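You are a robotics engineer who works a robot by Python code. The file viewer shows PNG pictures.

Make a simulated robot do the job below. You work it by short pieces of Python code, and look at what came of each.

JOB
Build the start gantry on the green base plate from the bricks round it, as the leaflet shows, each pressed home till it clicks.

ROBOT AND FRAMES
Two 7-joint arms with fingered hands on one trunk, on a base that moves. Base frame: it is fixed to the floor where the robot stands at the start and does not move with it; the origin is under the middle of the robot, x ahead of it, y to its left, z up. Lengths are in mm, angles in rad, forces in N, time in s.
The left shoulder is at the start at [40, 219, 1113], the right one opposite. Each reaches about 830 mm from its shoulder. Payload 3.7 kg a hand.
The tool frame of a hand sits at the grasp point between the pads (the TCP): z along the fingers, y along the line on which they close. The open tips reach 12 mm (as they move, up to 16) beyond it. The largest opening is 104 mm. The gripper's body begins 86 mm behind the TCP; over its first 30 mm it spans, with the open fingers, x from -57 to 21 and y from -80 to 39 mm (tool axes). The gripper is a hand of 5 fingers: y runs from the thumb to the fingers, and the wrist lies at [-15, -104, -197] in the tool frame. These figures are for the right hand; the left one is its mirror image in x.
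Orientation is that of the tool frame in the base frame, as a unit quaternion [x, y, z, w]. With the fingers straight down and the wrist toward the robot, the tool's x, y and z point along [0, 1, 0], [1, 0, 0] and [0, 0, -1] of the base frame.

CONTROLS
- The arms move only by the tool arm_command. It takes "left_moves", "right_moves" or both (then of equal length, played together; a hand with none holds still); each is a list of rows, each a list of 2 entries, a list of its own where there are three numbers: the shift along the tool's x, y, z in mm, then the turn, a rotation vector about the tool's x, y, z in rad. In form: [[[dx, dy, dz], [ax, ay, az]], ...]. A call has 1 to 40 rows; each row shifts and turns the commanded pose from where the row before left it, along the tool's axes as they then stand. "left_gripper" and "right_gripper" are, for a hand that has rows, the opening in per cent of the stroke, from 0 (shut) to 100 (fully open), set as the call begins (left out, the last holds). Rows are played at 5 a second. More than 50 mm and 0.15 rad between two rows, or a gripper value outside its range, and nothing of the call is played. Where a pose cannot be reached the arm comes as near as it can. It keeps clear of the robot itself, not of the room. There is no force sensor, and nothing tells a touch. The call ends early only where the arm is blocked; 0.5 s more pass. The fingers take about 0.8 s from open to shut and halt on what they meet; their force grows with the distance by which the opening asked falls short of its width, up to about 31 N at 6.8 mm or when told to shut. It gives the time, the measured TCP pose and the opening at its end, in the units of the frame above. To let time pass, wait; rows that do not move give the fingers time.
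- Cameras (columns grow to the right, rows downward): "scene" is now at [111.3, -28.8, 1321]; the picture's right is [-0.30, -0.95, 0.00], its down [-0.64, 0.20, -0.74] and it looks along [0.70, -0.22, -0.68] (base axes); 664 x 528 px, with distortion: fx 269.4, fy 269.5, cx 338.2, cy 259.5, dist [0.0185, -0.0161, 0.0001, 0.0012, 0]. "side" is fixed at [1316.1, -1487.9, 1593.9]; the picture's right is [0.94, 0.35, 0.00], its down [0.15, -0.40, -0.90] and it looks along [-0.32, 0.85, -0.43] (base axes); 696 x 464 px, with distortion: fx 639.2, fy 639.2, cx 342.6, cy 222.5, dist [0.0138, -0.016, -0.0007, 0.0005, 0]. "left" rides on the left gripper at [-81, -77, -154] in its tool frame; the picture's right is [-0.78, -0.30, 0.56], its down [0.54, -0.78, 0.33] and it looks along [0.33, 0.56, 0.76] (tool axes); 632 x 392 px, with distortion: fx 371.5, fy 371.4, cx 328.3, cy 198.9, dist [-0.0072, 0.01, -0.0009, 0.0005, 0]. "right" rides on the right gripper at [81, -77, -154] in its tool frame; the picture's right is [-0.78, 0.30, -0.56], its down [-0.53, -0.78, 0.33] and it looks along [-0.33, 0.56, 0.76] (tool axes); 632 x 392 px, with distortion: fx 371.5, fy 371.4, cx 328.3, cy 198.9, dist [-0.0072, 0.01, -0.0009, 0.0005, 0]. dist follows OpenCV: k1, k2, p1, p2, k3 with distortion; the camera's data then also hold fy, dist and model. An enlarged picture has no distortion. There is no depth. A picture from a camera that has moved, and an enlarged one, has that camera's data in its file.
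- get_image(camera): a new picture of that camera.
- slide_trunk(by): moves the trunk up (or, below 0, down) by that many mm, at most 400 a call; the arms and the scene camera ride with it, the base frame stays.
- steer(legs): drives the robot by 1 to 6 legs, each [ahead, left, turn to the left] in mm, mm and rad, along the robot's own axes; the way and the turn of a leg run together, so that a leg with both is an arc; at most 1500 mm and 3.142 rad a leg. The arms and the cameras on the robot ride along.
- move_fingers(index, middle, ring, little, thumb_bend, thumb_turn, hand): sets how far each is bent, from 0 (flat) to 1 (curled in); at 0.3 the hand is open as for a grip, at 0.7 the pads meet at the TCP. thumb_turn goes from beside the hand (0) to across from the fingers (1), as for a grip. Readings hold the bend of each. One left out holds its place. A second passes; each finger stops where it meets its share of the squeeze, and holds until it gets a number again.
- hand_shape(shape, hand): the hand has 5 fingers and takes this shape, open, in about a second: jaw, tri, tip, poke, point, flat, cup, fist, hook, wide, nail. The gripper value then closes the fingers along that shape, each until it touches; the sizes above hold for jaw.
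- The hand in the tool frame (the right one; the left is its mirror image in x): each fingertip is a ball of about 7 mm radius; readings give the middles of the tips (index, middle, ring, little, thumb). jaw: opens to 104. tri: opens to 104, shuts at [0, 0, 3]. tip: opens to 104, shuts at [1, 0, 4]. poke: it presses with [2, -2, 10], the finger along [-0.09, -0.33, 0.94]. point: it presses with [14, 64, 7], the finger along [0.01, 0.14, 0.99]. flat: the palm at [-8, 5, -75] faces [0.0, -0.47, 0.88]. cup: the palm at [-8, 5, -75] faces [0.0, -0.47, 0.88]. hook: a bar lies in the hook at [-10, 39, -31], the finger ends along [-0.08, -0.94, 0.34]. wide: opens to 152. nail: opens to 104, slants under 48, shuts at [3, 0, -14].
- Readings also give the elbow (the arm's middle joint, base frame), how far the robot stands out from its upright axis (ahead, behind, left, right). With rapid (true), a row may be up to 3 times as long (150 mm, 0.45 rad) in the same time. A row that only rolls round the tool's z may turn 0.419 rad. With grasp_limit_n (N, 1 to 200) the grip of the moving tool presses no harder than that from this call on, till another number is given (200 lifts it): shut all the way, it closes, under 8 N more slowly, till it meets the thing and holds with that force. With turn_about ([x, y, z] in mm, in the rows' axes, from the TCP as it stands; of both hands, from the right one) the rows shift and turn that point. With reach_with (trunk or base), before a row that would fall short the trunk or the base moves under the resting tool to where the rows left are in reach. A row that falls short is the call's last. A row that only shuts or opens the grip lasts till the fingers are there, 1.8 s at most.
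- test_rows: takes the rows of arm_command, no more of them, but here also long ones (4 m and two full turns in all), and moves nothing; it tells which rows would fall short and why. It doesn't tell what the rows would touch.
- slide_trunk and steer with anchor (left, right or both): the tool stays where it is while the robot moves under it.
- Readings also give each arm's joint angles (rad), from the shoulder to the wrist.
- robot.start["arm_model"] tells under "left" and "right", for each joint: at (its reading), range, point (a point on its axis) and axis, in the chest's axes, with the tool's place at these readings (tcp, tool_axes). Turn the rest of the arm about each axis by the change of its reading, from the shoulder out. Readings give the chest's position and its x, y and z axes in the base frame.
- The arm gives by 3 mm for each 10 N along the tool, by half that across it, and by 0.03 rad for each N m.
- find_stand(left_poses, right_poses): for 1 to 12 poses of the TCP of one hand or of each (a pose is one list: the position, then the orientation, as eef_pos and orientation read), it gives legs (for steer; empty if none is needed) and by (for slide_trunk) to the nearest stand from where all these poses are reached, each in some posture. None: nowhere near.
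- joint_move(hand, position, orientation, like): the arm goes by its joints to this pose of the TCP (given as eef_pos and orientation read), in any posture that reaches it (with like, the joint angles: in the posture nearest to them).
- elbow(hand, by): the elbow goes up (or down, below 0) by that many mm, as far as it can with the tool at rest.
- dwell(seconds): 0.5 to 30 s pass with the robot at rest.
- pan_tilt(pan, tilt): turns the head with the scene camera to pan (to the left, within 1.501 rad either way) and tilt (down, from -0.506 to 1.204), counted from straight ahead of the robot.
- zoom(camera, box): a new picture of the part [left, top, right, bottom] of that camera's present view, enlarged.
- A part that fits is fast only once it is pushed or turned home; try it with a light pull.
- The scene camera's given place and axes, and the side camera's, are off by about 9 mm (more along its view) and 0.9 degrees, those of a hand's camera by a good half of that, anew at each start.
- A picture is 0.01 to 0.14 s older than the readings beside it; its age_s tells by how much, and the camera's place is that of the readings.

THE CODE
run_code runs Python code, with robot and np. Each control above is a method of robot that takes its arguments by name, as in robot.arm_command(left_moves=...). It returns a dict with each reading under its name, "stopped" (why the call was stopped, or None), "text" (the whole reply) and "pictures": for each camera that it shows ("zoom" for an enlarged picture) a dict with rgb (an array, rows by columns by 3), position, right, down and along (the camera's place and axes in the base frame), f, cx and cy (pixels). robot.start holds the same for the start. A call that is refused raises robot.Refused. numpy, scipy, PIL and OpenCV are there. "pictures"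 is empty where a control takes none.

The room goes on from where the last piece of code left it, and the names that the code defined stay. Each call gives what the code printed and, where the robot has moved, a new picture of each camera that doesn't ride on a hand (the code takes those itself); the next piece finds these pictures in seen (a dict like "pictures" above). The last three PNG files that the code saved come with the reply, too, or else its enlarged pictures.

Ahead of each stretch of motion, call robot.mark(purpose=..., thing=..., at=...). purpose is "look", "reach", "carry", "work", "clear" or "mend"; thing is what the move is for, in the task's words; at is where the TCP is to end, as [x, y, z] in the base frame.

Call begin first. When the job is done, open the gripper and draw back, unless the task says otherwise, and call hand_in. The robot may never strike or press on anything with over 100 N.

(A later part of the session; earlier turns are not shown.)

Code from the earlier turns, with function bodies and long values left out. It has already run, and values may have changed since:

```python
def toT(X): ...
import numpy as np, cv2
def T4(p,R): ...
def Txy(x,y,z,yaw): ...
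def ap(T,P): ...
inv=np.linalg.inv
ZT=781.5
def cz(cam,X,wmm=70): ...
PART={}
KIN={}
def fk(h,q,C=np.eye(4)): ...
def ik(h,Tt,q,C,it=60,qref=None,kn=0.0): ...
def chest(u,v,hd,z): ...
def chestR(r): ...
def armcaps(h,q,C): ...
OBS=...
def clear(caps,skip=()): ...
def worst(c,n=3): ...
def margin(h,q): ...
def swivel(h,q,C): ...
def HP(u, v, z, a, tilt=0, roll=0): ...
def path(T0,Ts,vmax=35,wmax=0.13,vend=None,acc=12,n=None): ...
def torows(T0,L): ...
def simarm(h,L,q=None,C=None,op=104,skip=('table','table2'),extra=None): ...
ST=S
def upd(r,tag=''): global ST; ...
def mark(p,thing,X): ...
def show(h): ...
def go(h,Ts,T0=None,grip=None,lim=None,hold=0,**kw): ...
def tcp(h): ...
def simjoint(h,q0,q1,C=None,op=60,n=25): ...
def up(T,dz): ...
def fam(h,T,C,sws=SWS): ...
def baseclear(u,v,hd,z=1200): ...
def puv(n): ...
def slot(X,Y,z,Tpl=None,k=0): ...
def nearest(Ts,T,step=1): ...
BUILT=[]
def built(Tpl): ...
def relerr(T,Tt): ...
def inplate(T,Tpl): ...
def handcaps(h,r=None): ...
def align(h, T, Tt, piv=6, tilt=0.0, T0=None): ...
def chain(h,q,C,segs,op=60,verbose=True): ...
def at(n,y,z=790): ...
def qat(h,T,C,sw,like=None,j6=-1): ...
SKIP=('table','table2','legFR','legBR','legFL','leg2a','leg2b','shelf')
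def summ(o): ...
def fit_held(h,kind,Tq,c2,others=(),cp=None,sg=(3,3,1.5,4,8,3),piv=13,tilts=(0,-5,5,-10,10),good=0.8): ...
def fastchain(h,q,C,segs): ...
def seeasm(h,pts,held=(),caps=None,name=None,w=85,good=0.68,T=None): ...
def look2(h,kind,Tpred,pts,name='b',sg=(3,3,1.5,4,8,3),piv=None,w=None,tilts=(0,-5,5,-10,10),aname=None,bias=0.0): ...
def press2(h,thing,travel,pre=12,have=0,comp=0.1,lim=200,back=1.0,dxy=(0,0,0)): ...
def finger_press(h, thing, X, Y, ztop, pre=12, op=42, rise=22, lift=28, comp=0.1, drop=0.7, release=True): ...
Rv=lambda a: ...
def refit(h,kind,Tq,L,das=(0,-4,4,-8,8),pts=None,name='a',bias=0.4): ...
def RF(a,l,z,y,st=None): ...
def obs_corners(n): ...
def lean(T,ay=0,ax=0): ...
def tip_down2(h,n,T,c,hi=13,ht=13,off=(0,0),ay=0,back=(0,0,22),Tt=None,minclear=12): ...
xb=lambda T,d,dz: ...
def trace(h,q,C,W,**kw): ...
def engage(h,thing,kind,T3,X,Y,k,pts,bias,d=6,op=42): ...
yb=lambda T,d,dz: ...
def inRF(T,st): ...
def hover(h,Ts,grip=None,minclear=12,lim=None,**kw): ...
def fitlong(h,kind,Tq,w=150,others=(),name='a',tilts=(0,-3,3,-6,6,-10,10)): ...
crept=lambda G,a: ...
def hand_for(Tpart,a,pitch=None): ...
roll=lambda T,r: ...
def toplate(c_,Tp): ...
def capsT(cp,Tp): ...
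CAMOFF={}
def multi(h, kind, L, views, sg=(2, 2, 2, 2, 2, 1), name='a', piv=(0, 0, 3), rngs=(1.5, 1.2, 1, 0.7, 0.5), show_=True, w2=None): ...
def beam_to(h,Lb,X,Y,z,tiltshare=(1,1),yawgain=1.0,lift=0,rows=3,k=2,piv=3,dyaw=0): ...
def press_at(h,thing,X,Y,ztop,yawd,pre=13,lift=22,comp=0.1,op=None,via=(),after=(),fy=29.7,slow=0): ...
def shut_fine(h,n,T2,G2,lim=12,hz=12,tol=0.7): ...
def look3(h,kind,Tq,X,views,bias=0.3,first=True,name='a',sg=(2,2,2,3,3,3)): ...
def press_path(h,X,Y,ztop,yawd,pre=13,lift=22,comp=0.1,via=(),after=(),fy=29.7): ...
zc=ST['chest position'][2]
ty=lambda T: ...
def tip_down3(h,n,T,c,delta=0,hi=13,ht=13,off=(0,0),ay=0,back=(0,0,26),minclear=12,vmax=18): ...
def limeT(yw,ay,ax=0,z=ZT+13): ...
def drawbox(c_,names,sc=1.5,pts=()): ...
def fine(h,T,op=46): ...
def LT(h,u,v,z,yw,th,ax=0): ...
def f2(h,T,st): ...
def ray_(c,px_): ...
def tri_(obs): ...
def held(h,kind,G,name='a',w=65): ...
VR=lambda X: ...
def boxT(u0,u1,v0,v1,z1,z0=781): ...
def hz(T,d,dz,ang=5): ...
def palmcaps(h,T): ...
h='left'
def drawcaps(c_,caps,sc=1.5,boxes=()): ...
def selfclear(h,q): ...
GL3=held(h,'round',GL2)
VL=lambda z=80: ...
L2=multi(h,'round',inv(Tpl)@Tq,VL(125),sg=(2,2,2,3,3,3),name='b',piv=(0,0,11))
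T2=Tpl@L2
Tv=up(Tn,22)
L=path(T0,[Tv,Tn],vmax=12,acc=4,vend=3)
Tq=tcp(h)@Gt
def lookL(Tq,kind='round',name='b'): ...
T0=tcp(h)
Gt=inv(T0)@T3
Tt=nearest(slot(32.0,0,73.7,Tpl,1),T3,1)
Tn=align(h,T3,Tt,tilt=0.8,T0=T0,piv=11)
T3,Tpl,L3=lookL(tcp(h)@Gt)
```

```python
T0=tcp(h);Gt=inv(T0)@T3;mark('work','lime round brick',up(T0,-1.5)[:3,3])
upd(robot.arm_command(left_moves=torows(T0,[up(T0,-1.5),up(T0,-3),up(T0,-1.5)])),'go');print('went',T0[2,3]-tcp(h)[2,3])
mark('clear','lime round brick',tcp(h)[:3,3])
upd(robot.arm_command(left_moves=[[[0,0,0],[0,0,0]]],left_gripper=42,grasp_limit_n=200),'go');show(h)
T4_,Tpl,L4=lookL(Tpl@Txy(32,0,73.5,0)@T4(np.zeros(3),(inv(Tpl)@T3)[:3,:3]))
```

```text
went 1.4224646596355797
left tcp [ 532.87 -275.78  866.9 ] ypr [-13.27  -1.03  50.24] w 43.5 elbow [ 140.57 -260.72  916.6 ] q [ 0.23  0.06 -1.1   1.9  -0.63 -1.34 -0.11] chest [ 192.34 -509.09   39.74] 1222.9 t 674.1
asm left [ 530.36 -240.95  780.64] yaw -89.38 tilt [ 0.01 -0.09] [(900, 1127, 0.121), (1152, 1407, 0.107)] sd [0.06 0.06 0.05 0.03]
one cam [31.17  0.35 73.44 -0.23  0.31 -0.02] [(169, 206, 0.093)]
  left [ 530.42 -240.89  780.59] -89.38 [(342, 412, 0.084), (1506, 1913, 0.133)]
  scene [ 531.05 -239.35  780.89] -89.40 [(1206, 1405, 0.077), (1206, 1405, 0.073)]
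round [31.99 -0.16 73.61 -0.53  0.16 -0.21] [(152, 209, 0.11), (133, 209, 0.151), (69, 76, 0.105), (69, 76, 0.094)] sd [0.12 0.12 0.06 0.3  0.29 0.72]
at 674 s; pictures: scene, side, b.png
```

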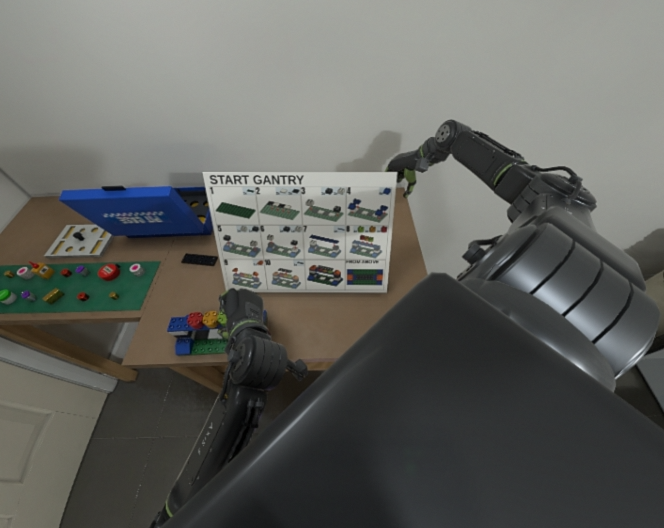

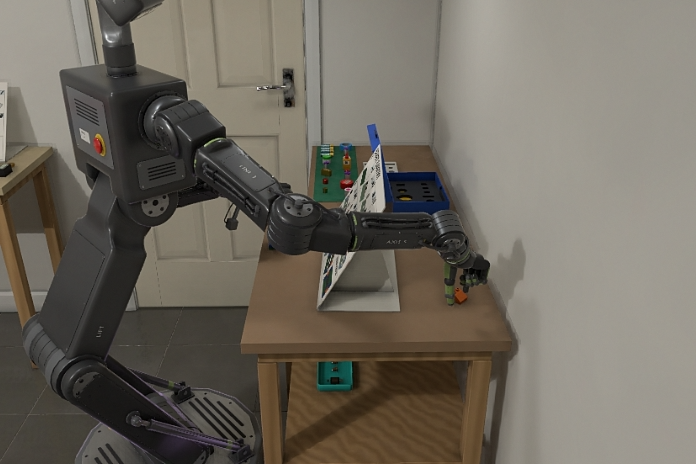

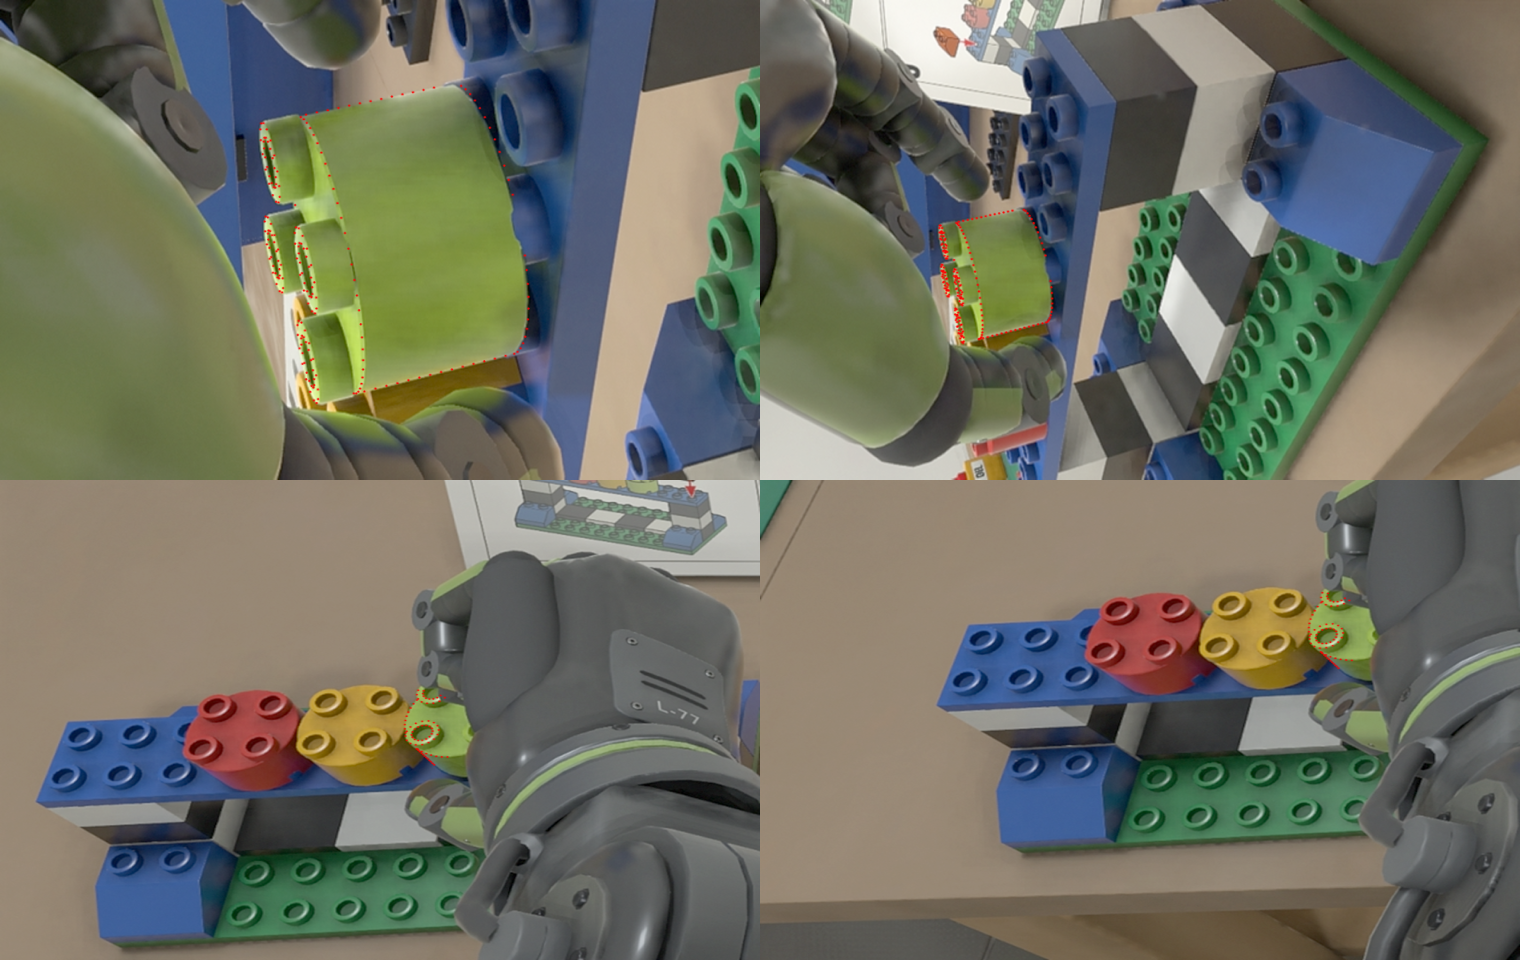

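```python
C0=chestR(ST);Tpl=PART['G'][1]
for yd in (-25,-13,0,12):
    Tu=HP(0,0,0,yd);Ta=T4(ap(Tpl,[32,0,89.6+20])-Tu[:3,:3]@[0,29.7,10.5],Tu[:3,:3])
    L=press_path(h,32,0,89.6,yd,via=[up(tcp(h),30),Ta]);sa=simarm(h,L,op=44);print(yd,len(L),sa,selfclear(h,sa['q']))
yd=-13;Tu=HP(0,0,0,yd);Ta=T4(ap(Tpl,[32,0,89.6+20])-Tu[:3,:3]@[0,29.7,10.5],Tu[:3,:3])
L=press_path(h,32,0,89.6,yd,via=[up(tcp(h),30),Ta])
for T in L: print(ap(inv(Tpl)@T,np.array([[0.2,29.7,3.8],[0,-30,3]])).ravel().round(1),round(np.degrees(np.arccos(-T[2,2]))))
print(robot.test_rows(left_moves=torows(tcp(h),L))['text'][:100])
```

```text
-25 23 {'q': array([ 0.36,  0.04, -0.48,  1.95,  0.57, -1.66, -0.41]), 'err': np.float64(0.1), 'margin': np.float64(0.35), 'sw': -78, 'worst': [(92, 'leaf', 'fing', 0), (149, 'supL', 'fing', 2), (187, 'legFL', 'fing', 17)]} [(39, 'elb', 'chest'), (64, 'fore', 'chest'), (75, 'elb', 'knee')]
-13 23 {'q': array([ 0.28, -0.02, -0.48,  2.03,  0.36, -1.66, -0.26]), 'err': np.float64(0.1), 'margin': np.float64(0.35), 'sw': -83, 'worst': [(92, 'leaf', 'fing', 0), (149, 'supL', 'fing', 2), (191, 'legFL', 'fing', 17)]} [(17, 'elb', 'chest'), (39, 'fore', 'chest'), (44, 'elb', 'knee')]
0 23 {'q': array([ 0.21, -0.09, -0.51,  2.08,  0.12, -1.66, -0.11]), 'err': np.float64(0.1), 'margin': np.float64(0.31), 'sw': -89, 'worst': [(92, 'leaf', 'fing', 0), (149, 'supL', 'fing', 2), (191, 'legFL', 'fing', 17)]} [(-6, 'elb', 'chest'), (10, 'fore', 'chest'), (11, 'elb', 'knee')]
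12 24 {'q': array([ 0.15, -0.17, -0.56,  2.09, -0.1 , -1.66,  0.03]), 'err': np.float64(0.1), 'margin': np.float64(0.23), 'sw': -94, 'worst': [(92, 'leaf', 'fing', 0), (148, 'supL', 'fing', 2), (193, 'legFL', 'fing', 18)]} [(-26, 'elb', 'chest'), (-19, 'elb', 'knee'), (-15, 'fore', 'chest')]
[ 40.3  30.6  90.5  26.5 -27.4  89.7] 50
[ 40.3  30.6 103.8  26.5 -27.5 103. ] 50
[ 39.8  29.1 115.1  26.1 -29.  114.4] 48
[ 38.6  25.1 115.8  24.9 -33.  115.3] 41
[ 37.4  20.8 116.1  23.7 -37.3 115.8] 34
[ 36.2  16.5 116.2  22.5 -41.6 116.1] 27
[ 35.   12.2 116.3  21.3 -45.9 116.4] 19
[ 34.    8.4 116.3  20.3 -49.7 116.6] 13
[ 33.1   5.1 116.3  19.4 -53.  116.8] 8
[ 32.4   2.3 116.3  18.6 -55.8 116.9] 3
[ 31.8   0.  116.   17.9 -58.  116.7] 0
[ 31.6   0.1 106.2  17.7 -58.  106.9] 0
[ 31.6   0.1 100.3  17.7 -58.  101. ] 0
[ 31.6  -0.1  97.5  17.7 -58.2  98.2] 0
[ 31.5  -0.4  94.1  17.6 -58.5  94.8] 0
[ 31.4  -0.7  90.8  17.6 -58.8  91.5] 0
[ 31.4  -1.   87.4  17.5 -59.   88.1] 0
[ 31.3  -1.2  84.6  17.4 -59.2  85.3] 0
[ 31.3  -1.2  84.6  17.4 -59.2  85.3] 0
[ 31.5  -0.5  90.2  17.6 -58.5  90.9] 0
[ 31.6   0.1 101.4  17.7 -58.  102.1] 0
[ 31.6   0.1 112.6  17.7 -58.  113.3] 0
[ 31.6   0.1 118.3  17.7 -58.  119. ] 0
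every row is in reach
left fingertips at the last pose, as now bent (base frame): [[593.0, -45.0, 89
at 674 s; pictures: scene, side
```

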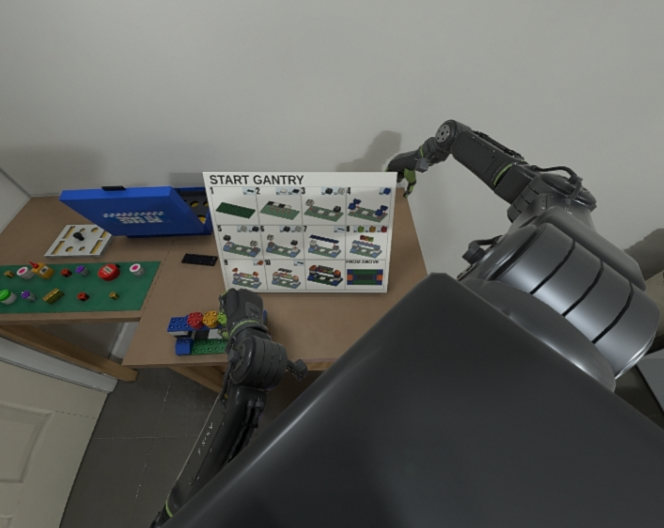

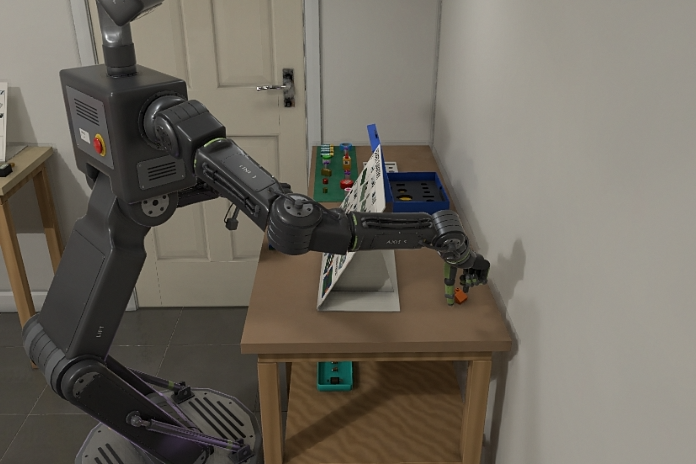

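```python
yd=-22;Tu=HP(0,0,0,yd);Ta=T4(ap(Tpl,[32,0,89.6+19])-Tu[:3,:3]@[0,29.7,10.5],Tu[:3,:3])
mark('work','lime round brick',up(Ta,-19)[:3,3])
T0=tcp(h);go(h,[up(T0,30),Ta],T0=T0,vmax=30,acc=7);show(h)
Tq=Tpl@L4
Tpl,cams=seeasm(h,[(32,-10,62),(32,-30,10)],held=[('round',Tq)],name='a');PART['G'][1]=Tpl
print(ap(inv(Tpl)@tcp(h),np.array(ST['left_fingertips'])[[0,4]]).ravel())
```

```text
left tcp [ 503.18 -261.27  899.4 ] ypr [-21.78   0.08   0.24] w 43.5 elbow [ 155.84 -163.49  949.1 ] q [ 0.46  0.24 -0.68  1.99  0.67 -1.51 -0.15] chest [ 192.1  -507.58   39.75] 1221.9 t 677.0
asm left [ 531.25 -241.52  781.61] yaw -89.41 tilt [ 0.01 -0.18] [(758, 1011, 0.113), (571, 717, 0.089)] sd [0.05 0.1  0.17 0.05]
[ 32.3   -0.95 114.16   9.29 -56.59 115.04]
at 677 s; pictures: scene, side, a.png
```

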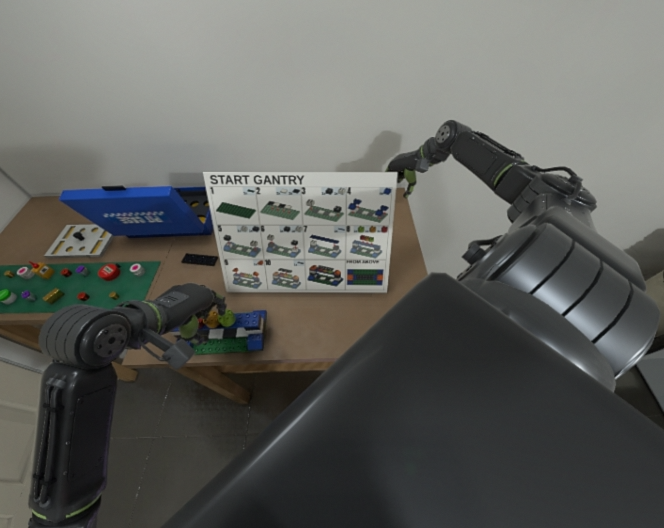

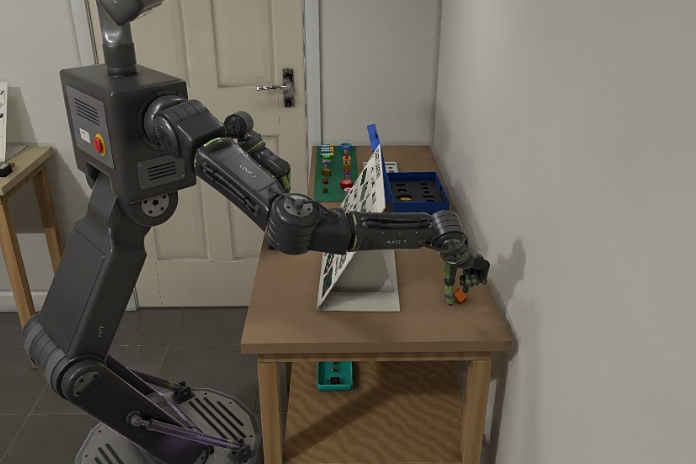

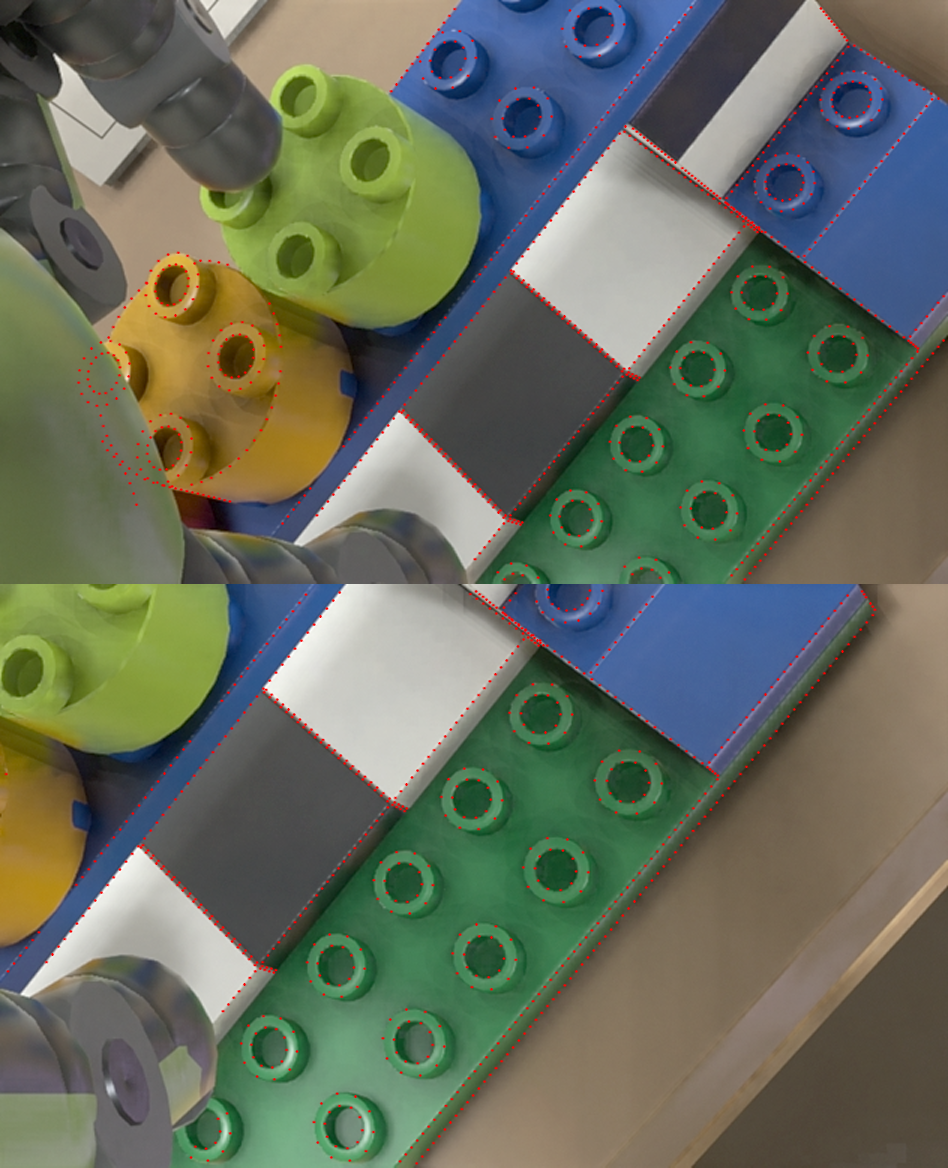

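```python
press_at(h,'lime round brick',32,0,89.6,-22,lift=24)
Tpl=PART['G'][1]
V={'left':[((32,-3,80),55),((32,-20,45),100)],'scene':[((25,0,85),60),((20,-15,50),130)]}
T5,Tpl,L5=look3(h,'round',Tpl@Txy(32,0,70.4,0),32,V,bias=-0.3)
```

```text
13 0.49 [(117, 'leaf', 'fing', 7)]
left tcp [ 503.47 -260.31  906.3 ] ypr [-21.95   0.16  -0.16] w 43.8 elbow [ 160.13 -159.23  955.2 ] q [ 0.49  0.24 -0.68  1.99  0.68 -1.53 -0.14] chest [ 192.16 -507.71   39.74] 1221.9 t 680.0
[  0.2  29.4   4.4   0.3 -30.8   3.1]
asm left [ 530.42 -240.2   781.23] yaw -89.45 tilt [ 0.03 -0.21] [(789, 1017, 0.09), (587, 739, 0.094)] sd [0.04 0.09 0.16 0.05]
round [(187, 196, 0.026)] in plate [32.01 -0.26 70.59  0.03  0.08 -0.01] tips in plate [ 31.1   0.9 121.    8.  -54.7 122.3]
  left [ 530.47 -240.27  781.14] -89.46 [(324, 380, 0.066), (847, 1159, 0.089)]
  scene [ 530.95 -239.32  780.84] -89.39 [(1372, 1738, 0.097), (1363, 1738, 0.098)]
round [31.94 -0.01 70.28  0.02  0.17  0.  ] [(186, 196, 0.024), (180, 196, 0.047), (145, 170, 0.098), (143, 170, 0.101)] sd [0.07 0.15 0.2  0.36 0.27 0.24]
at 680 s; pictures: scene, side, a.png
```

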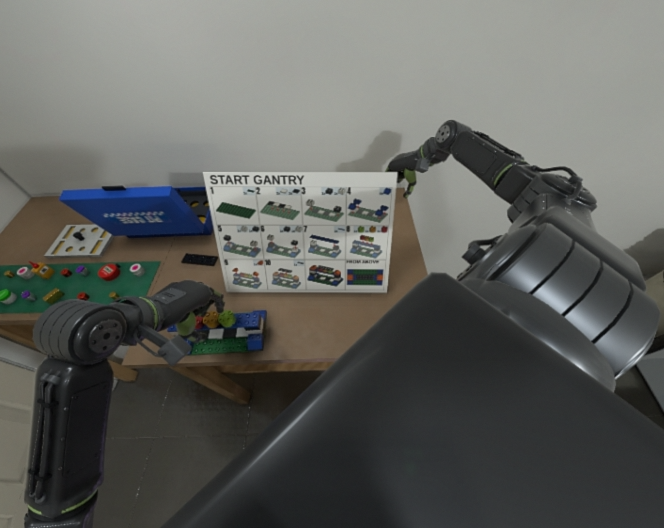

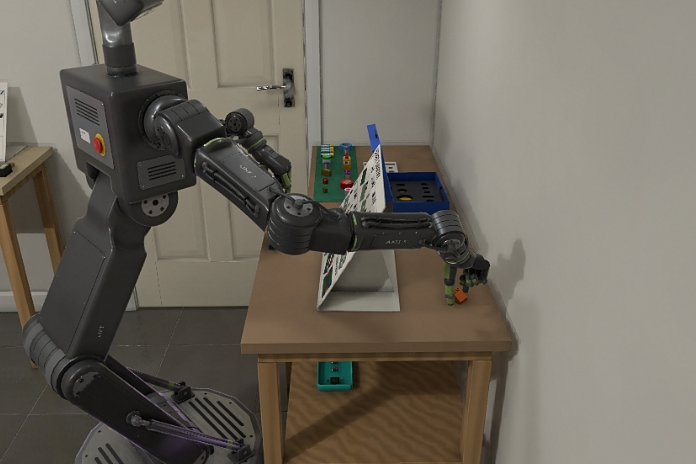

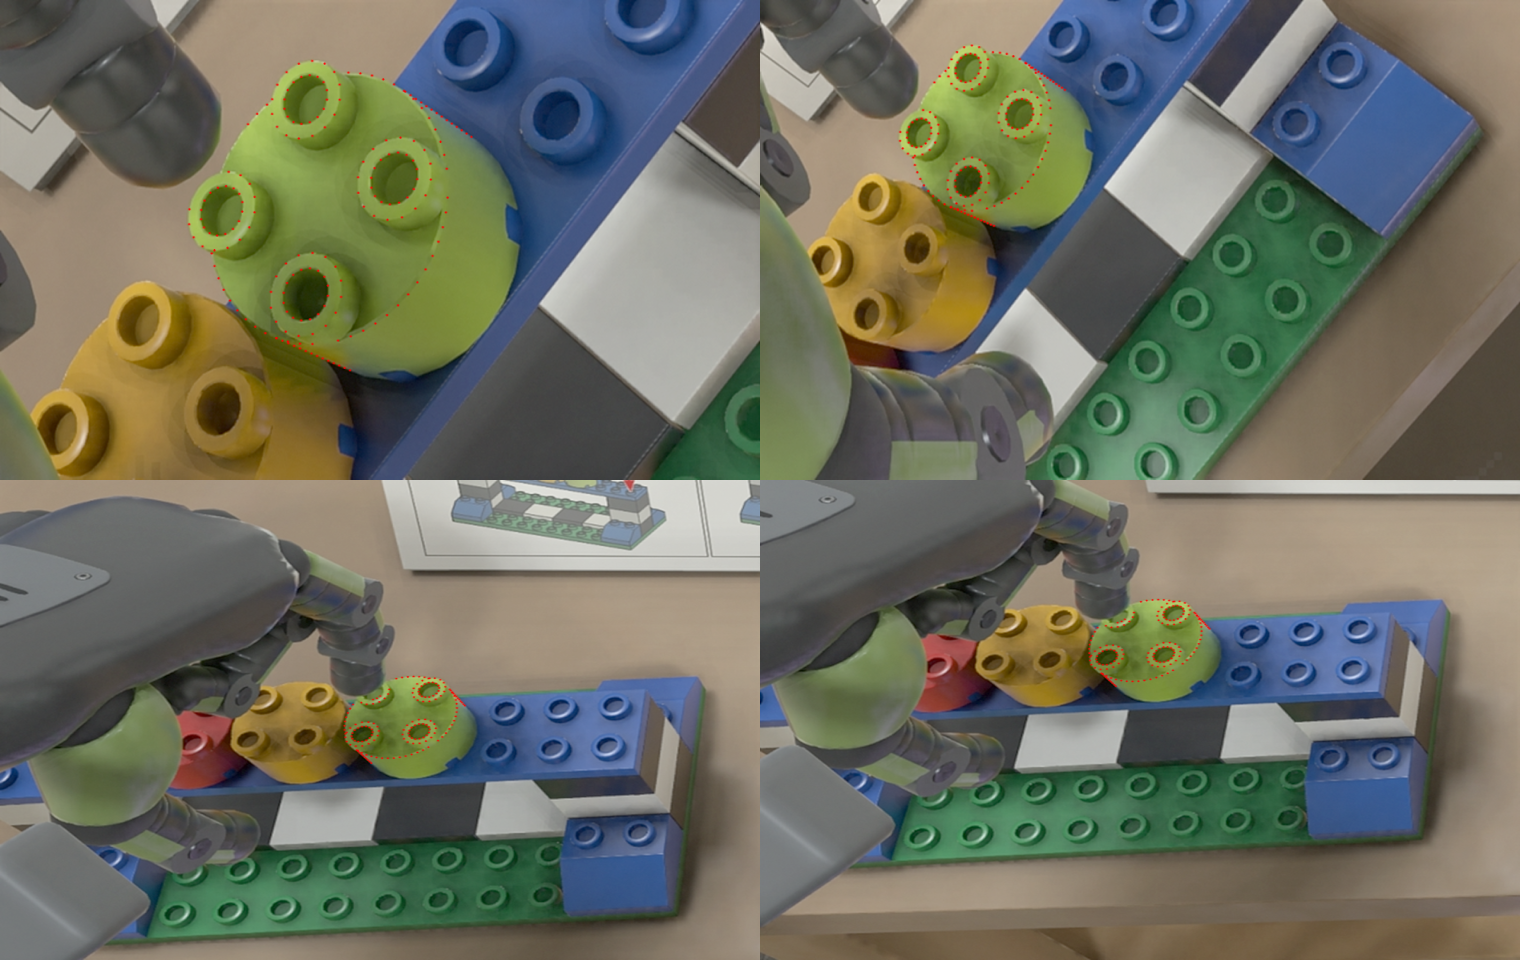

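```python
BUILT.append(('lime',Txy(32,0,70.4,0)))
Tpl=PART['G'][1];pL=toT(ap(Tpl,[-78,0,0]));u2,v2,a2=puv('O2');print(pL,u2,v2,a2)
def f3(h,T,st,j6=-1):
    C=chest(st[0],st[1],np.radians(st[2]),zc);out=[]
    for sw in range(-80,51,10):
        q=qat(h,T,C,sw,j6=j6)
        if q is None: return None
        w=worst(clear(armcaps(h,q,C)),1)[0];m=margin(h,q)
        if m>0.15 and w[0]>5: out.append('%d:%.2f/%d%s'%(sw,m,w[0],w[1][:4]))
    return round(fam(h,T,C)['d']),' '.join(out)
for th in (0,-10,-15,-20):
    T_=LT('left',u2,v2,ZT+13,a2+90,th);print(th,toT(T_[:3,2]).round(2),worst(clear(fine('left',T_)+palmcaps('left',T_),skip=SKIP),3),toT(ap(T_,[-81,-77,-154])).round())
for st in [(170,92,-35),(200,92,-35),(220,110,-45),(200,60,-25),(230,120,-55),(200,130,-60)]:
    print(st,round(baseclear(*st,zc)))
    print('  pick',f3('left',LT('left',u2,v2,ZT+13,a2+90,-15),st))
    print('  place',f3('left',LT('left',pL[0],pL[1],ZT+87,-179.4,-15),st))
```

```text
[ 529.73 -162.27  781.03] 948.695144870527 163.28258021882147 -64.37610873547355
0 [ 0.  0. -1.] [(-1, 'gauge', 'th'), (26, 'case', 'th'), (64, 'lid', 'P4')] [914.  57. 951.]
-10 [ 0.08 -0.16 -0.98] [(-4, 'gauge', 'th'), (31, 'case', 'th'), (64, 'lid', 'P4')] [902.  83. 963.]
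-15 [ 0.11 -0.23 -0.97] [(-5, 'gauge', 'th'), (31, 'case', 'th'), (65, 'lid', 'P4')] [895.  96. 966.]
-20 [ 0.15 -0.31 -0.94] [(-6, 'gauge', 'th'), (31, 'case', 'th'), (68, 'lid', 'P5')] [889. 110. 969.]
(170, 92, -35) 100
  pick (558, '-80:0.76/6lid -70:0.83/7lid -60:0.91/8lid -50:0.94/9lid -40:0.94/10lid -30:0.94/11lid -20:0.94/13lid -10:0.94/15lid 0:0.94/17lid 10:0.94/18lid 20:0.80/20lid 30:0.55/22lid 40:0.32/24lid')
  place (592, '-30:0.16/67leaf -20:0.21/67leaf -10:0.27/67leaf 0:0.32/67leaf 10:0.32/68leaf 20:0.30/68leaf 30:0.28/69leaf 40:0.15/69leaf')
(200, 92, -35) 73
  pick (531, '-80:0.72/6lid -70:0.81/7lid -60:0.90/8lid -50:0.95/9lid -40:0.97/11lid -30:1.00/12lid -20:1.03/14lid -10:1.08/17lid 0:1.13/19lid 10:1.06/21lid 20:0.78/23lid 30:0.52/24lid 40:0.27/24lid')
  place (577, '-30:0.19/66leaf -20:0.26/66leaf -10:0.33/66leaf 0:0.37/67leaf 10:0.36/67leaf 20:0.33/67leaf 30:0.30/68leaf')
(220, 110, -45) 60
  pick (490, '-80:0.72/6lid -70:0.82/7lid -60:0.85/8lid -50:0.86/10lid -40:0.88/11lid -30:0.91/13lid -20:0.94/16lid -10:0.99/18lid 0:1.04/21lid 10:1.03/24lid 20:0.90/24lid 30:0.57/24lid 40:0.22/24lid')
  place (547, '-40:0.15/66leaf -30:0.25/66leaf -20:0.34/66leaf -10:0.42/66leaf 0:0.51/66leaf 10:0.58/66leaf 20:0.47/66leaf 30:0.30/67leaf')
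(200, 60, -25) 55
  pick (557, '-80:0.67/6lid -70:0.74/7lid -60:0.82/8lid -50:0.90/9lid -40:0.95/10lid -30:0.95/11lid -20:0.95/13lid -10:0.95/14lid 0:0.95/16lid 10:0.94/18lid 20:0.72/20lid 30:0.50/22lid 40:0.29/24lid')
  place (586, '-30:0.15/67leaf -20:0.20/67leaf -10:0.21/67leaf 0:0.20/67leaf 10:0.19/68leaf 20:0.17/68leaf')
(230, 120, -55) 53
  pick (462, '-80:0.70/6lid -70:0.79/7lid -60:0.82/8lid -50:0.83/9lid -40:0.85/11lid -30:0.88/13lid -20:0.89/16lid -10:0.87/19lid 0:0.88/22lid 10:0.94/24lid 20:0.85/24lid 30:0.70/24lid 40:0.19/24lid')
  place (515, '-40:0.18/66leaf -30:0.29/66leaf -20:0.39/66leaf -10:0.50/66leaf 0:0.60/66leaf 10:0.65/66leaf 20:0.49/66leaf 30:0.32/66leaf')
(200, 130, -60) 43
  pick (481, '-80:0.76/6lid -70:0.84/7lid -60:0.86/7lid -50:0.88/9lid -40:0.90/10lid -30:0.89/13lid -20:0.83/15lid -10:0.78/17lid 0:0.75/20lid 10:0.75/23lid 20:0.81/24lid 30:0.78/24lid 40:0.43/24lid')
  place (517, '-30:0.26/66leaf -20:0.36/66leaf -10:0.46/66leaf 0:0.56/66leaf 10:0.65/66leaf 20:0.50/66leaf 30:0.33/67leaf 40:0.16/67leaf')
at 680 s; pictures: none, as the robot has not moved
```

```python
stL=(210,105,-44);CL=chest(stL[0],stL[1],np.radians(stL[2]),zc)
OBS['gauge']=boxT(775,910,150,318,797);OBS['knob']=boxT(825,865,215,255,826)
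for th in (-15,-22):
  Tg2=LT('left',u2,v2,ZT+13,a2+90,th);Tp2=LT('left',pL[0],pL[1],ZT+87,-179.4,th)
  for sw in (-30,-15,0,10):
    q=qat('left',Tg2,CL,sw);print('th',th,'sw',sw,q.round(2))
    segs=[('lift',[up(Tg2,30),LT('left',900,215,880,20,th)]),('a',[LT('left',760,230,900,-20,th)]),('b',[LT('left',660,130,905,-70,th)]),('c',[LT('left',580,-30,905,-130,th)]),('d',[up(Tp2,25),Tp2])]
    print('   ',fastchain('left',q,CL,segs))
```

```text
th -15 sw -30 [ 0.21  0.85 -0.2   1.35  0.29 -1.07  1.44]
    ([('lift', 'J4', 0.75, 'j6', 1.1, 'sw', -14), ('a', 'J1', 0.1, 'j6', 0.8, 'sw', -5), ('b', 'J1', 0.02, 'j6', 0.71, 'sw', 5), ('c', 'fail')], array([-1.13,  2.08,  0.55,  1.98,  2.43, -0.53, -0.98]))
th -15 sw -15 [ 0.3   1.   -0.48  1.35  0.4  -1.01  1.63]
    ([('lift', 'J4', 0.75, 'j6', 0.89, 'sw', 16), ('a', 'J4', 0.4, 'j6', 0.23, 'sw', 50), ('b', 'J4', 0.35, 'j6', 0.03, 'sw', 44), ('c', 'fail')], array([-1.13,  2.24,  0.52,  1.93, -0.5 ,  0.54,  1.95]))
th -15 sw 0 [ 0.5   1.12 -0.86  1.35  0.49 -0.94  1.81]
    ([('lift', 'J4', 0.75, 'j6', 0.87, 'sw', 19), ('a', 'J4', 0.4, 'j6', 0.23, 'sw', 46), ('b', 'J4', 0.35, 'j6', 0.02, 'sw', 47), ('c', 'fail')], array([-1.13,  2.49,  0.47,  1.83, -0.19,  0.61,  1.65]))
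th -15 sw 10 [ 0.72  1.18 -1.2   1.35  0.55 -0.88  1.93]
    ([('lift', 'J4', 0.75, 'j6', 0.86, 'sw', 19), ('a', 'J4', 0.4, 'j6', 0.25, 'sw', 41), ('b', 'J4', 0.35, 'j6', 0.02, 'sw', 50), ('c', 'J2', 0.02, 'j6', 0.15, 'sw', 53), ('d', 'fail')], array([-1.13,  2.55,  0.49,  1.76, -0.15,  0.67,  1.58]))
th -22 sw -30 [ 0.11  0.84 -0.11  1.39  0.3  -0.95  1.49]
    ([('lift', 'J4', 0.73, 'j6', 0.98, 'sw', -15), ('a', 'J1', 0.02, 'j6', 0.66, 'sw', -1), ('b', 'J1', 0.02, 'j6', 0.66, 'sw', 5), ('c', 'fail')], array([-1.13,  2.16,  0.5 ,  1.88,  2.71, -0.62, -1.16]))
th -22 sw -15 [ 0.18  1.   -0.37  1.39  0.37 -0.89  1.69]
    ([('lift', 'J1', 0.7, 'j6', 0.63, 'sw', 35), ('a', 'J7', 0.23, 'j6', 0.1, 'sw', 46), ('b', 'J7', 0.24, 'j6', 0.02, 'sw', 27), ('c', 'J7', 0.41, 'j6', 0.47, 'sw', -12), ('d', 'J6', 0.21, 'j6', 1.33, 'sw', -18)], array([ 1.16,  0.08, -1.37,  0.84, -1.34,  1.78,  1.69]))
th -22 sw 0 [ 0.35  1.14 -0.73  1.39  0.43 -0.83  1.9 ]
    ([('lift', 'J4', 0.73, 'j6', 0.7, 'sw', 26), ('a', 'J4', 0.47, 'j6', 0.09, 'sw', 45), ('b', 'J4', 0.45, 'j6', 0.02, 'sw', 32), ('c', 'J7', 0.38, 'j6', 0.43, 'sw', -24), ('d', 'J6', 0.12, 'j6', 1.48, 'sw', -29)], array([ 1.09,  0.06, -1.19,  0.84, -1.51,  1.86,  1.7 ]))
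th -22 sw 10 [ 0.56  1.2  -1.06  1.39  0.46 -0.78  2.05]
    ([('lift', 'J4', 0.73, 'j6', 0.7, 'sw', 24), ('a', 'J4', 0.47, 'j6', 0.08, 'sw', 43), ('b', 'J4', 0.45, 'j6', 0.02, 'sw', 39), ('c', 'fail')], array([-1.13,  2.16,  0.5 ,  1.88, -0.43,  0.62,  1.98]))
at 680 s; pictures: none, as the robot has not moved
```

```python
print(KIN['left']['rng'].round(2).tolist())
th=-18
for stL in [(210,105,-44),(205,90,-33)]:
    CL=chest(stL[0],stL[1],np.radians(stL[2]),zc)
    Tg2=LT('left',u2,v2,ZT+13,a2+90,th);Tp2=LT('left',pL[0],pL[1],ZT+87,-179.4,th)
    Ta_=LT('left',905,205,870,20,th)
    qa=qat('left',Ta_,CL,-25);qb=qat('left',up(Tp2,30),CL,-5);print(qa.round(2),qb.round(2),simjoint('left',qa,qb,CL,op=32))
    for t in np.linspace(0,1,7):
        T_=fk('left',qa+t*(qb-qa),CL)[0];print(toT(T_[:3,3]).round(),round(ty(T_)),toT(T_[:3,2]).round(2),round(swivel('left',qa+t*(qb-qa),CL)))
```

```text
[[-1.15, 2.97], [-0.4, 2.57], [-2.57, 2.57], [0.03, 2.51], [-2.86, 2.86], [-2.01, 2.01], [-3.0, 3.0]]
[-0.2   0.98  0.21  1.74  0.48 -1.14  1.34] [ 1.3   0.17 -1.57  1.02  2.03 -1.64 -1.43] {'dev': 118, 'lo': array([ 529., -163.,  770.]), 'hi': array([905., 206., 901.]), 'worst': [(-43, 'lid', 'wr', 8), (-25, 'table2', 'fing', 8)]}
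[905. 206. 874.] 20 [ 0.11 -0.29 -0.95] -25
[812. 109. 792.] -6 [-0.32 -0.19 -0.93] -31
[712.   9. 770.] -43 [-0.56  0.03 -0.83] -37
[625. -67. 788.] -84 [-0.54  0.28 -0.79] -38
[ 565. -114.  822.] -120 [-0.36  0.42 -0.83] -33
[ 534. -142.  859.] -151 [-0.15  0.41 -0.9 ] -21
[ 530. -163.  901.] -179 [-0.    0.31 -0.95] -5
[ 0.3   0.98 -0.31  1.59  0.5  -1.1   1.33] [ 1.31 -0.1  -1.6   0.76  2.02 -1.73 -1.58] {'dev': 112, 'lo': array([ 530., -163.,  776.]), 'hi': array([905., 206., 901.]), 'worst': [(-53, 'lid', 'wr', 8), (-24, 'table2', 'fing', 7)]}
[905. 206. 874.] 20 [ 0.11 -0.29 -0.95] -25
[820. 112. 798.] -6 [-0.31 -0.14 -0.94] -30
[729.  22. 776.] -42 [-0.51  0.11 -0.85] -33
[651. -45. 789.] -82 [-0.47  0.37 -0.8 ] -32
[594. -93. 820.] -119 [-0.29  0.49 -0.82] -27
[ 556. -130.  858.] -151 [-0.1   0.45 -0.89] -18
[ 530. -163.  901.] -179 [-0.    0.31 -0.95] -5
at 680 s; pictures: none, as the robot has not moved
```

```python
import time
def evalchain(h,q,C,W,op=32,cl=True):
    L=path(fk(h,q,C)[0],W,vmax=45,wmax=0.14);Qq=[q]
    for T in L:
        q,e=ik(h,T,q,C,20);Qq.append(q)
        if e>5: return None
    Qq=np.array(Qq);lo,hi=KIN[h]['rng'].T;mg=np.minimum(Qq-lo,hi-Qq).min();j6=np.abs(Qq[:,5]).min();j2=(np.pi/2-Qq[:,1]).min();step=np.abs(np.diff(Qq,axis=0)).max()
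    w=min(worst(clear(armcaps(h,x,C)+fine(h,fk(h,x,C)[0],op),skip=SKIP),1)[0] for x in Qq[2::2]) if cl else (99,)
    return dict(n=len(L),mg=round(mg,2),j6=round(j6,2),j2=round(j2,2),step=round(step,2),w=w,sw=round(swivel(h,q,C)),q=q.round(2))
t0=time.time();res=[];rng=np.random.default_rng(0)
while time.time()-t0<50:
    stL=(rng.uniform(185,215),rng.uniform(70,110),rng.uniform(-48,-25));th=-20;sw=rng.uniform(-55,-10)
    CL=chest(stL[0],stL[1],np.radians(stL[2]),zc);Tg2=LT('left',u2,v2,ZT+13,a2+90,th);Tp2=LT('left',pL[0],pL[1],ZT+87,-179.4,th)
    q=qat('left',Tg2,CL,sw)
    if q is None: continue
    p=[rng.uniform(150,210),rng.uniform(835,900),rng.uniform(-25,25),rng.uniform(660,720),rng.uniform(-30,80),rng.uniform(-90,-20),rng.uniform(590,650),rng.uniform(-110,-40),rng.uniform(-140,-90)]
    W=[up(Tg2,25),LT('left',900,195,p[1],22,th),LT('left',745,p[0],p[1]+15,p[2],th),LT('left',p[3],p[4],890,p[5],th),LT('left',p[6],p[7],895,p[8],th),up(Tp2,25),Tp2]
    r=evalchain('left',q,CL,W,cl=False)
    if r: res.append((min(r['mg']/0.3,r['j6']/0.5,r['j2']/0.35),np.round(stL),round(sw),np.round(p),r))
res.sort(key=lambda x:-x[0]);print(len(res))
for r in res[:8]: print(r)
```

```text
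339
(np.float64(0.5142857142857143), array([214.,  71., -28.]), -11, array([207., 845.,  24., 713.,  60., -56., 604., -54., -94.]), {'n': 35, 'mg': np.float64(0.17), 'j6': np.float64(0.58), 'j2': np.float64(0.18), 'step': np.float64(0.28), 'w': (99,), 'sw': -16, 'q': array([ 1.19, -0.23, -1.48,  0.63,  1.8 , -1.81, -1.63])})
(np.float64(0.5142857142857143), array([197.,  76., -30.]), -14, array([ 189.,  866.,   20.,  678.,   24.,  -20.,  601.,  -62., -117.]), {'n': 35, 'mg': np.float64(0.16), 'j6': np.float64(0.77), 'j2': np.float64(0.18), 'step': np.float64(0.23), 'w': (99,), 'sw': 0, 'q': array([ 1.21, -0.24, -1.47,  0.52,  1.79, -1.83, -1.7 ])})
(np.float64(0.5), array([194.,  79., -31.]), -15, array([ 162.,  881.,   23.,  694.,   67.,  -42.,  630., -101., -129.]), {'n': 35, 'mg': np.float64(0.15), 'j6': np.float64(0.64), 'j2': np.float64(0.25), 'step': np.float64(0.25), 'w': (99,), 'sw': -19, 'q': array([ 1.2 , -0.22, -1.41,  0.52,  1.74, -1.84, -1.7 ])})
(np.float64(0.5), array([210.,  83., -31.]), -19, array([ 195.,  861.,   24.,  696.,   63.,  -54.,  609.,  -83., -126.]), {'n': 35, 'mg': np.float64(0.15), 'j6': np.float64(0.65), 'j2': np.float64(0.22), 'step': np.float64(0.26), 'w': (99,), 'sw': -22, 'q': array([ 1.17, -0.23, -1.37,  0.58,  1.69, -1.84, -1.64])})
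(np.float64(0.48571428571428577), array([213., 105., -37.]), -15, array([ 177.,  844.,   18.,  695.,   -8.,  -72.,  626.,  -89., -131.]), {'n': 34, 'mg': np.float64(0.17), 'j6': np.float64(0.7), 'j2': np.float64(0.17), 'step': np.float64(0.25), 'w': (99,), 'sw': -23, 'q': array([ 1.16, -0.14, -1.33,  0.64,  1.7 , -1.82, -1.58])})
(np.float64(0.46666666666666673), array([212.,  81., -48.]), -23, array([ 191.,  878.,    9.,  695.,  -17.,  -43.,  590.,  -97., -119.]), {'n': 33, 'mg': np.float64(0.14), 'j6': np.float64(0.69), 'j2': np.float64(0.21), 'step': np.float64(0.33), 'w': (99,), 'sw': -32, 'q': array([ 0.98,  0.26, -1.09,  1.17,  1.62, -1.84, -1.32])})
(np.float64(0.46666666666666673), array([215.,  96., -37.]), -30, array([152., 851.,  24., 665., -14., -50., 636., -50., -97.]), {'n': 35, 'mg': np.float64(0.14), 'j6': np.float64(0.91), 'j2': np.float64(0.44), 'step': np.float64(0.2), 'w': (99,), 'sw': -29, 'q': array([ 1.11, -0.07, -1.24,  0.76,  1.62, -1.85, -1.52])})
(np.float64(0.46666666666666673), array([203.,  84., -31.]), -19, array([ 157.,  861.,   -7.,  698.,    6.,  -45.,  640.,  -86., -111.]), {'n': 32, 'mg': np.float64(0.14), 'j6': np.float64(0.74), 'j2': np.float64(0.17), 'step': np.float64(0.2), 'w': (99,), 'sw': -22, 'q': array([ 1.18, -0.25, -1.37,  0.52,  1.69, -1.85, -1.68])})
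at 680 s; pictures: none, as the robot has not moved
```

```python
for st in [(193,-508,40),(180,-480,55),(160,-450,70),(160,-520,80),(150,-400,70),(150,-330,60)]:
    print(st,round(baseclear(*st,zc)),f3('right',LT('right',pL[0],pL[1],ZT+87,180.6,0),st))
print('left')
for st in [(210,105,-44),(215,100,-55),(190,60,-50),(160,0,-55),(140,-60,-60)]:
    print(st,round(baseclear(*st,zc)),f3('left',LT('left',pL[0],pL[1],ZT+87,-179.4,-20),st))
```

```text
(193, -508, 40) 82 (594, '-70:0.17/96lid -60:0.22/96lid -50:0.25/96lid -40:0.28/96lid -30:0.31/96lid -20:0.32/96lid -10:0.33/96lid 0:0.33/96lid 10:0.32/96lid 20:0.30/97leaf 30:0.22/97leaf')
(180, -480, 55) 106 (521, '-50:0.19/84leaf -40:0.29/79leaf -30:0.40/75leaf -20:0.50/75leaf -10:0.60/78leaf 0:0.70/84leaf 10:0.65/94leaf 20:0.48/95lid 30:0.30/96lid')
(160, -450, 70) 142 (455, '-40:0.24/57leaf -30:0.37/55leaf -20:0.50/55leaf -10:0.63/56leaf 0:0.75/62leaf 10:0.75/80leaf 20:0.55/93leaf 30:0.28/95lid')
(160, -520, 80) 104 (477, '-40:0.27/60leaf -30:0.39/58leaf -20:0.51/58leaf -10:0.63/59leaf 0:0.74/66leaf 10:0.71/82leaf 20:0.55/94leaf 30:0.29/96lid')
(150, -400, 70) 173 (425, '-40:0.19/63leaf -30:0.33/60leaf -20:0.47/60leaf -10:0.60/60leaf 0:0.73/66leaf 10:0.78/82leaf 20:0.52/93leaf 30:0.19/96lid')
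(150, -330, 60) 161 (410, '-30:0.29/70leaf -20:0.43/69leaf -10:0.57/71leaf 0:0.71/75leaf 10:0.71/87leaf 20:0.50/95leaf 30:0.20/96lid')
left
(210, 105, -44) 66 (567, '-30:0.17/62leaf -20:0.25/62leaf -10:0.32/62leaf 0:0.39/62leaf 10:0.46/62leaf 20:0.46/62leaf 30:0.30/63leaf')
(215, 100, -55) 58 (520, '-30:0.21/62leaf -20:0.31/62leaf -10:0.41/62leaf 0:0.51/62leaf 10:0.60/62leaf 20:0.49/62leaf 30:0.33/62leaf 40:0.16/63leaf')
(190, 60, -50) 68 (516, '-30:0.15/62leaf -20:0.26/62leaf -10:0.36/62leaf 0:0.46/62leaf 10:0.55/62leaf 20:0.52/62leaf 30:0.37/63leaf 40:0.20/63leaf')
(160, 0, -55) 78 (468, '-20:0.23/62leaf -10:0.35/62leaf 0:0.47/62leaf 10:0.58/62leaf 20:0.55/62leaf 30:0.33/62leaf')
(140, -60, -60) 97 (424, '-20:0.17/62leaf -10:0.31/62leaf 0:0.44/62leaf 10:0.57/62leaf 20:0.54/62leaf 30:0.24/63leaf')
at 680 s; pictures: none, as the robot has not moved
```

```python
C0=chestR(ST);qr=np.array(ST['right_joint angles']);To=at('O1',90,795)
qg=chain('right',qr,C0,[('O1',[HP(945,-640,835,47),To])],op=46)
def evalchain(h,q,C,W,op=32,cl=True):
    L=path(fk(h,q,C)[0],W,vmax=45,wmax=0.14);Qq=[q]
    for T in L:
        q,e=ik(h,T,q,C,20);Qq.append(q)
        if e>5: return None
    Qq=np.array(Qq);lo,hi=KIN[h]['rng'].T;mg=np.minimum(Qq-lo,hi-Qq).min();j6=np.abs(Qq[:,5]).min();j2=(np.pi/2-Qq[:,1]).min();step=np.abs(np.diff(Qq,axis=0)).max()
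    w=min(worst(clear(armcaps(h,x,C)+fine(h,fk(h,x,C)[0],op),skip=SKIP),1)[0] for x in Qq[3::1]) if cl else (99,)
    return dict(n=len(L),mg=float(round(mg,2)),j6=float(round(j6,2)),j2=float(round(j2,2)),step=float(round(step,2)),w=w,sw=round(swivel(h,q,C)),q=q.round(2))
t0=time.time();res=[];rng=np.random.default_rng(1);n=0
while time.time()-t0<55:
    sw=rng.uniform(-70,-20);q=qat('right',To,C0,sw);n+=1
    p=[rng.uniform(-790,-720),rng.uniform(820,860),rng.uniform(45,90),rng.uniform(580,650),rng.uniform(-760,-700),rng.uniform(810,860),rng.uniform(40,130),rng.uniform(545,590),rng.uniform(-620,-560),rng.uniform(820,870),rng.uniform(70,160),rng.uniform(130,165)]
    W=[up(To,25),HP(880,p[0],p[1],p[2]),HP(p[3],p[4],p[5],p[6]),HP(p[7],p[8],p[9],p[10]),HP(555,-400,890,p[11])]
    r=evalchain('right',q,C0,W,cl=False)
    if r: res.append((round(min(r['mg']/0.3,r['j6']/0.5,r['j2']/0.35),2),round(sw),np.round(p),r,W,q))
res.sort(key=lambda x:-x[0]);print(n,len(res))
for r in res[:8]: print(r[:3],evalchain('right',r[5],C0,r[4]))
```

```text
O1       6 [ 0.55  0.89 -0.35  0.81  1.35 -0.85 -0.69] err 0.0 mg 0.77 sw -29 [(30, 'leaf', 'fore', 5), (37, 'wall', 'fing', 5)]
723 682
(1.23, -44, array([-764.,  825.,   66.,  649., -724.,  839.,  129.,  585., -560.,  868.,  130.,  141.])) {'n': 24, 'mg': 0.37, 'j6': 0.95, 'j2': 0.5, 'step': 0.22, 'w': (9, 'leaf', 'lit'), 'sw': -42, 'q': array([ 0.4 ,  0.67, -0.48,  1.97,  1.39, -1.6 , -0.98])}
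(1.23, -53, array([-730.,  827.,   78.,  631., -722.,  827.,   99.,  573., -576.,  840.,  127.,  131.])) {'n': 22, 'mg': 0.37, 'j6': 1.0, 'j2': 0.6, 'step': 0.27, 'w': (12, 'leaf', 'lit'), 'sw': -50, 'q': array([ 0.29,  0.59, -0.33,  2.03,  1.26, -1.64, -0.86])}
(1.2, -44, array([-779.,  849.,   45.,  626., -750.,  818.,  122.,  587., -577.,  831.,  112.,  142.])) {'n': 27, 'mg': 0.36, 'j6': 0.95, 'j2': 0.52, 'step': 0.23, 'w': (9, 'leaf', 'lit'), 'sw': -45, 'q': array([ 0.39,  0.64, -0.45,  1.96,  1.38, -1.65, -1.01])}
(1.17, -56, array([-738.,  834.,   62.,  629., -706.,  819.,   58.,  554., -563.,  848.,  144.,  137.])) {'n': 28, 'mg': 0.35, 'j6': 1.02, 'j2': 0.66, 'step': 0.23, 'w': (18, 'leaf', 'lit'), 'sw': -48, 'q': array([ 0.33,  0.6 , -0.38,  1.99,  1.32, -1.66, -0.94])}
(1.13, -40, array([-772.,  838.,   46.,  643., -757.,  826.,  122.,  568., -587.,  852.,  133.,  141.])) {'n': 26, 'mg': 0.34, 'j6': 0.92, 'j2': 0.49, 'step': 0.26, 'w': (21, 'leaf', 'lit'), 'sw': -40, 'q': array([ 0.42,  0.69, -0.51,  1.96,  1.42, -1.58, -0.99])}
(1.13, -40, array([-741.,  859.,   67.,  645., -738.,  820.,  130.,  575., -616.,  864.,  135.,  131.])) {'n': 24, 'mg': 0.34, 'j6': 0.92, 'j2': 0.45, 'step': 0.25, 'w': (21, 'leaf', 'lit'), 'sw': -40, 'q': array([ 0.36,  0.72, -0.48,  2.03,  1.35, -1.49, -0.82])}
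(1.13, -55, array([-729.,  838.,   88.,  595., -756.,  835.,   86.,  587., -585.,  850.,  117.,  130.])) {'n': 24, 'mg': 0.34, 'j6': 1.02, 'j2': 0.59, 'step': 0.34, 'w': (25, 'leaf', 'lit'), 'sw': -52, 'q': array([ 0.27,  0.57, -0.31,  2.04,  1.24, -1.66, -0.86])}
(1.1, -37, array([-785.,  859.,   77.,  643., -721.,  844.,  121.,  590., -598.,  835.,  138.,  147.])) {'n': 23, 'mg': 0.33, 'j6': 0.9, 'j2': 0.39, 'step': 0.3, 'w': (4, 'leaf', 'wr'), 'sw': -39, 'q': array([ 0.47,  0.7 , -0.56,  1.93,  1.46, -1.6 , -1.07])}
at 680 s; pictures: none, as the robot has not moved
```

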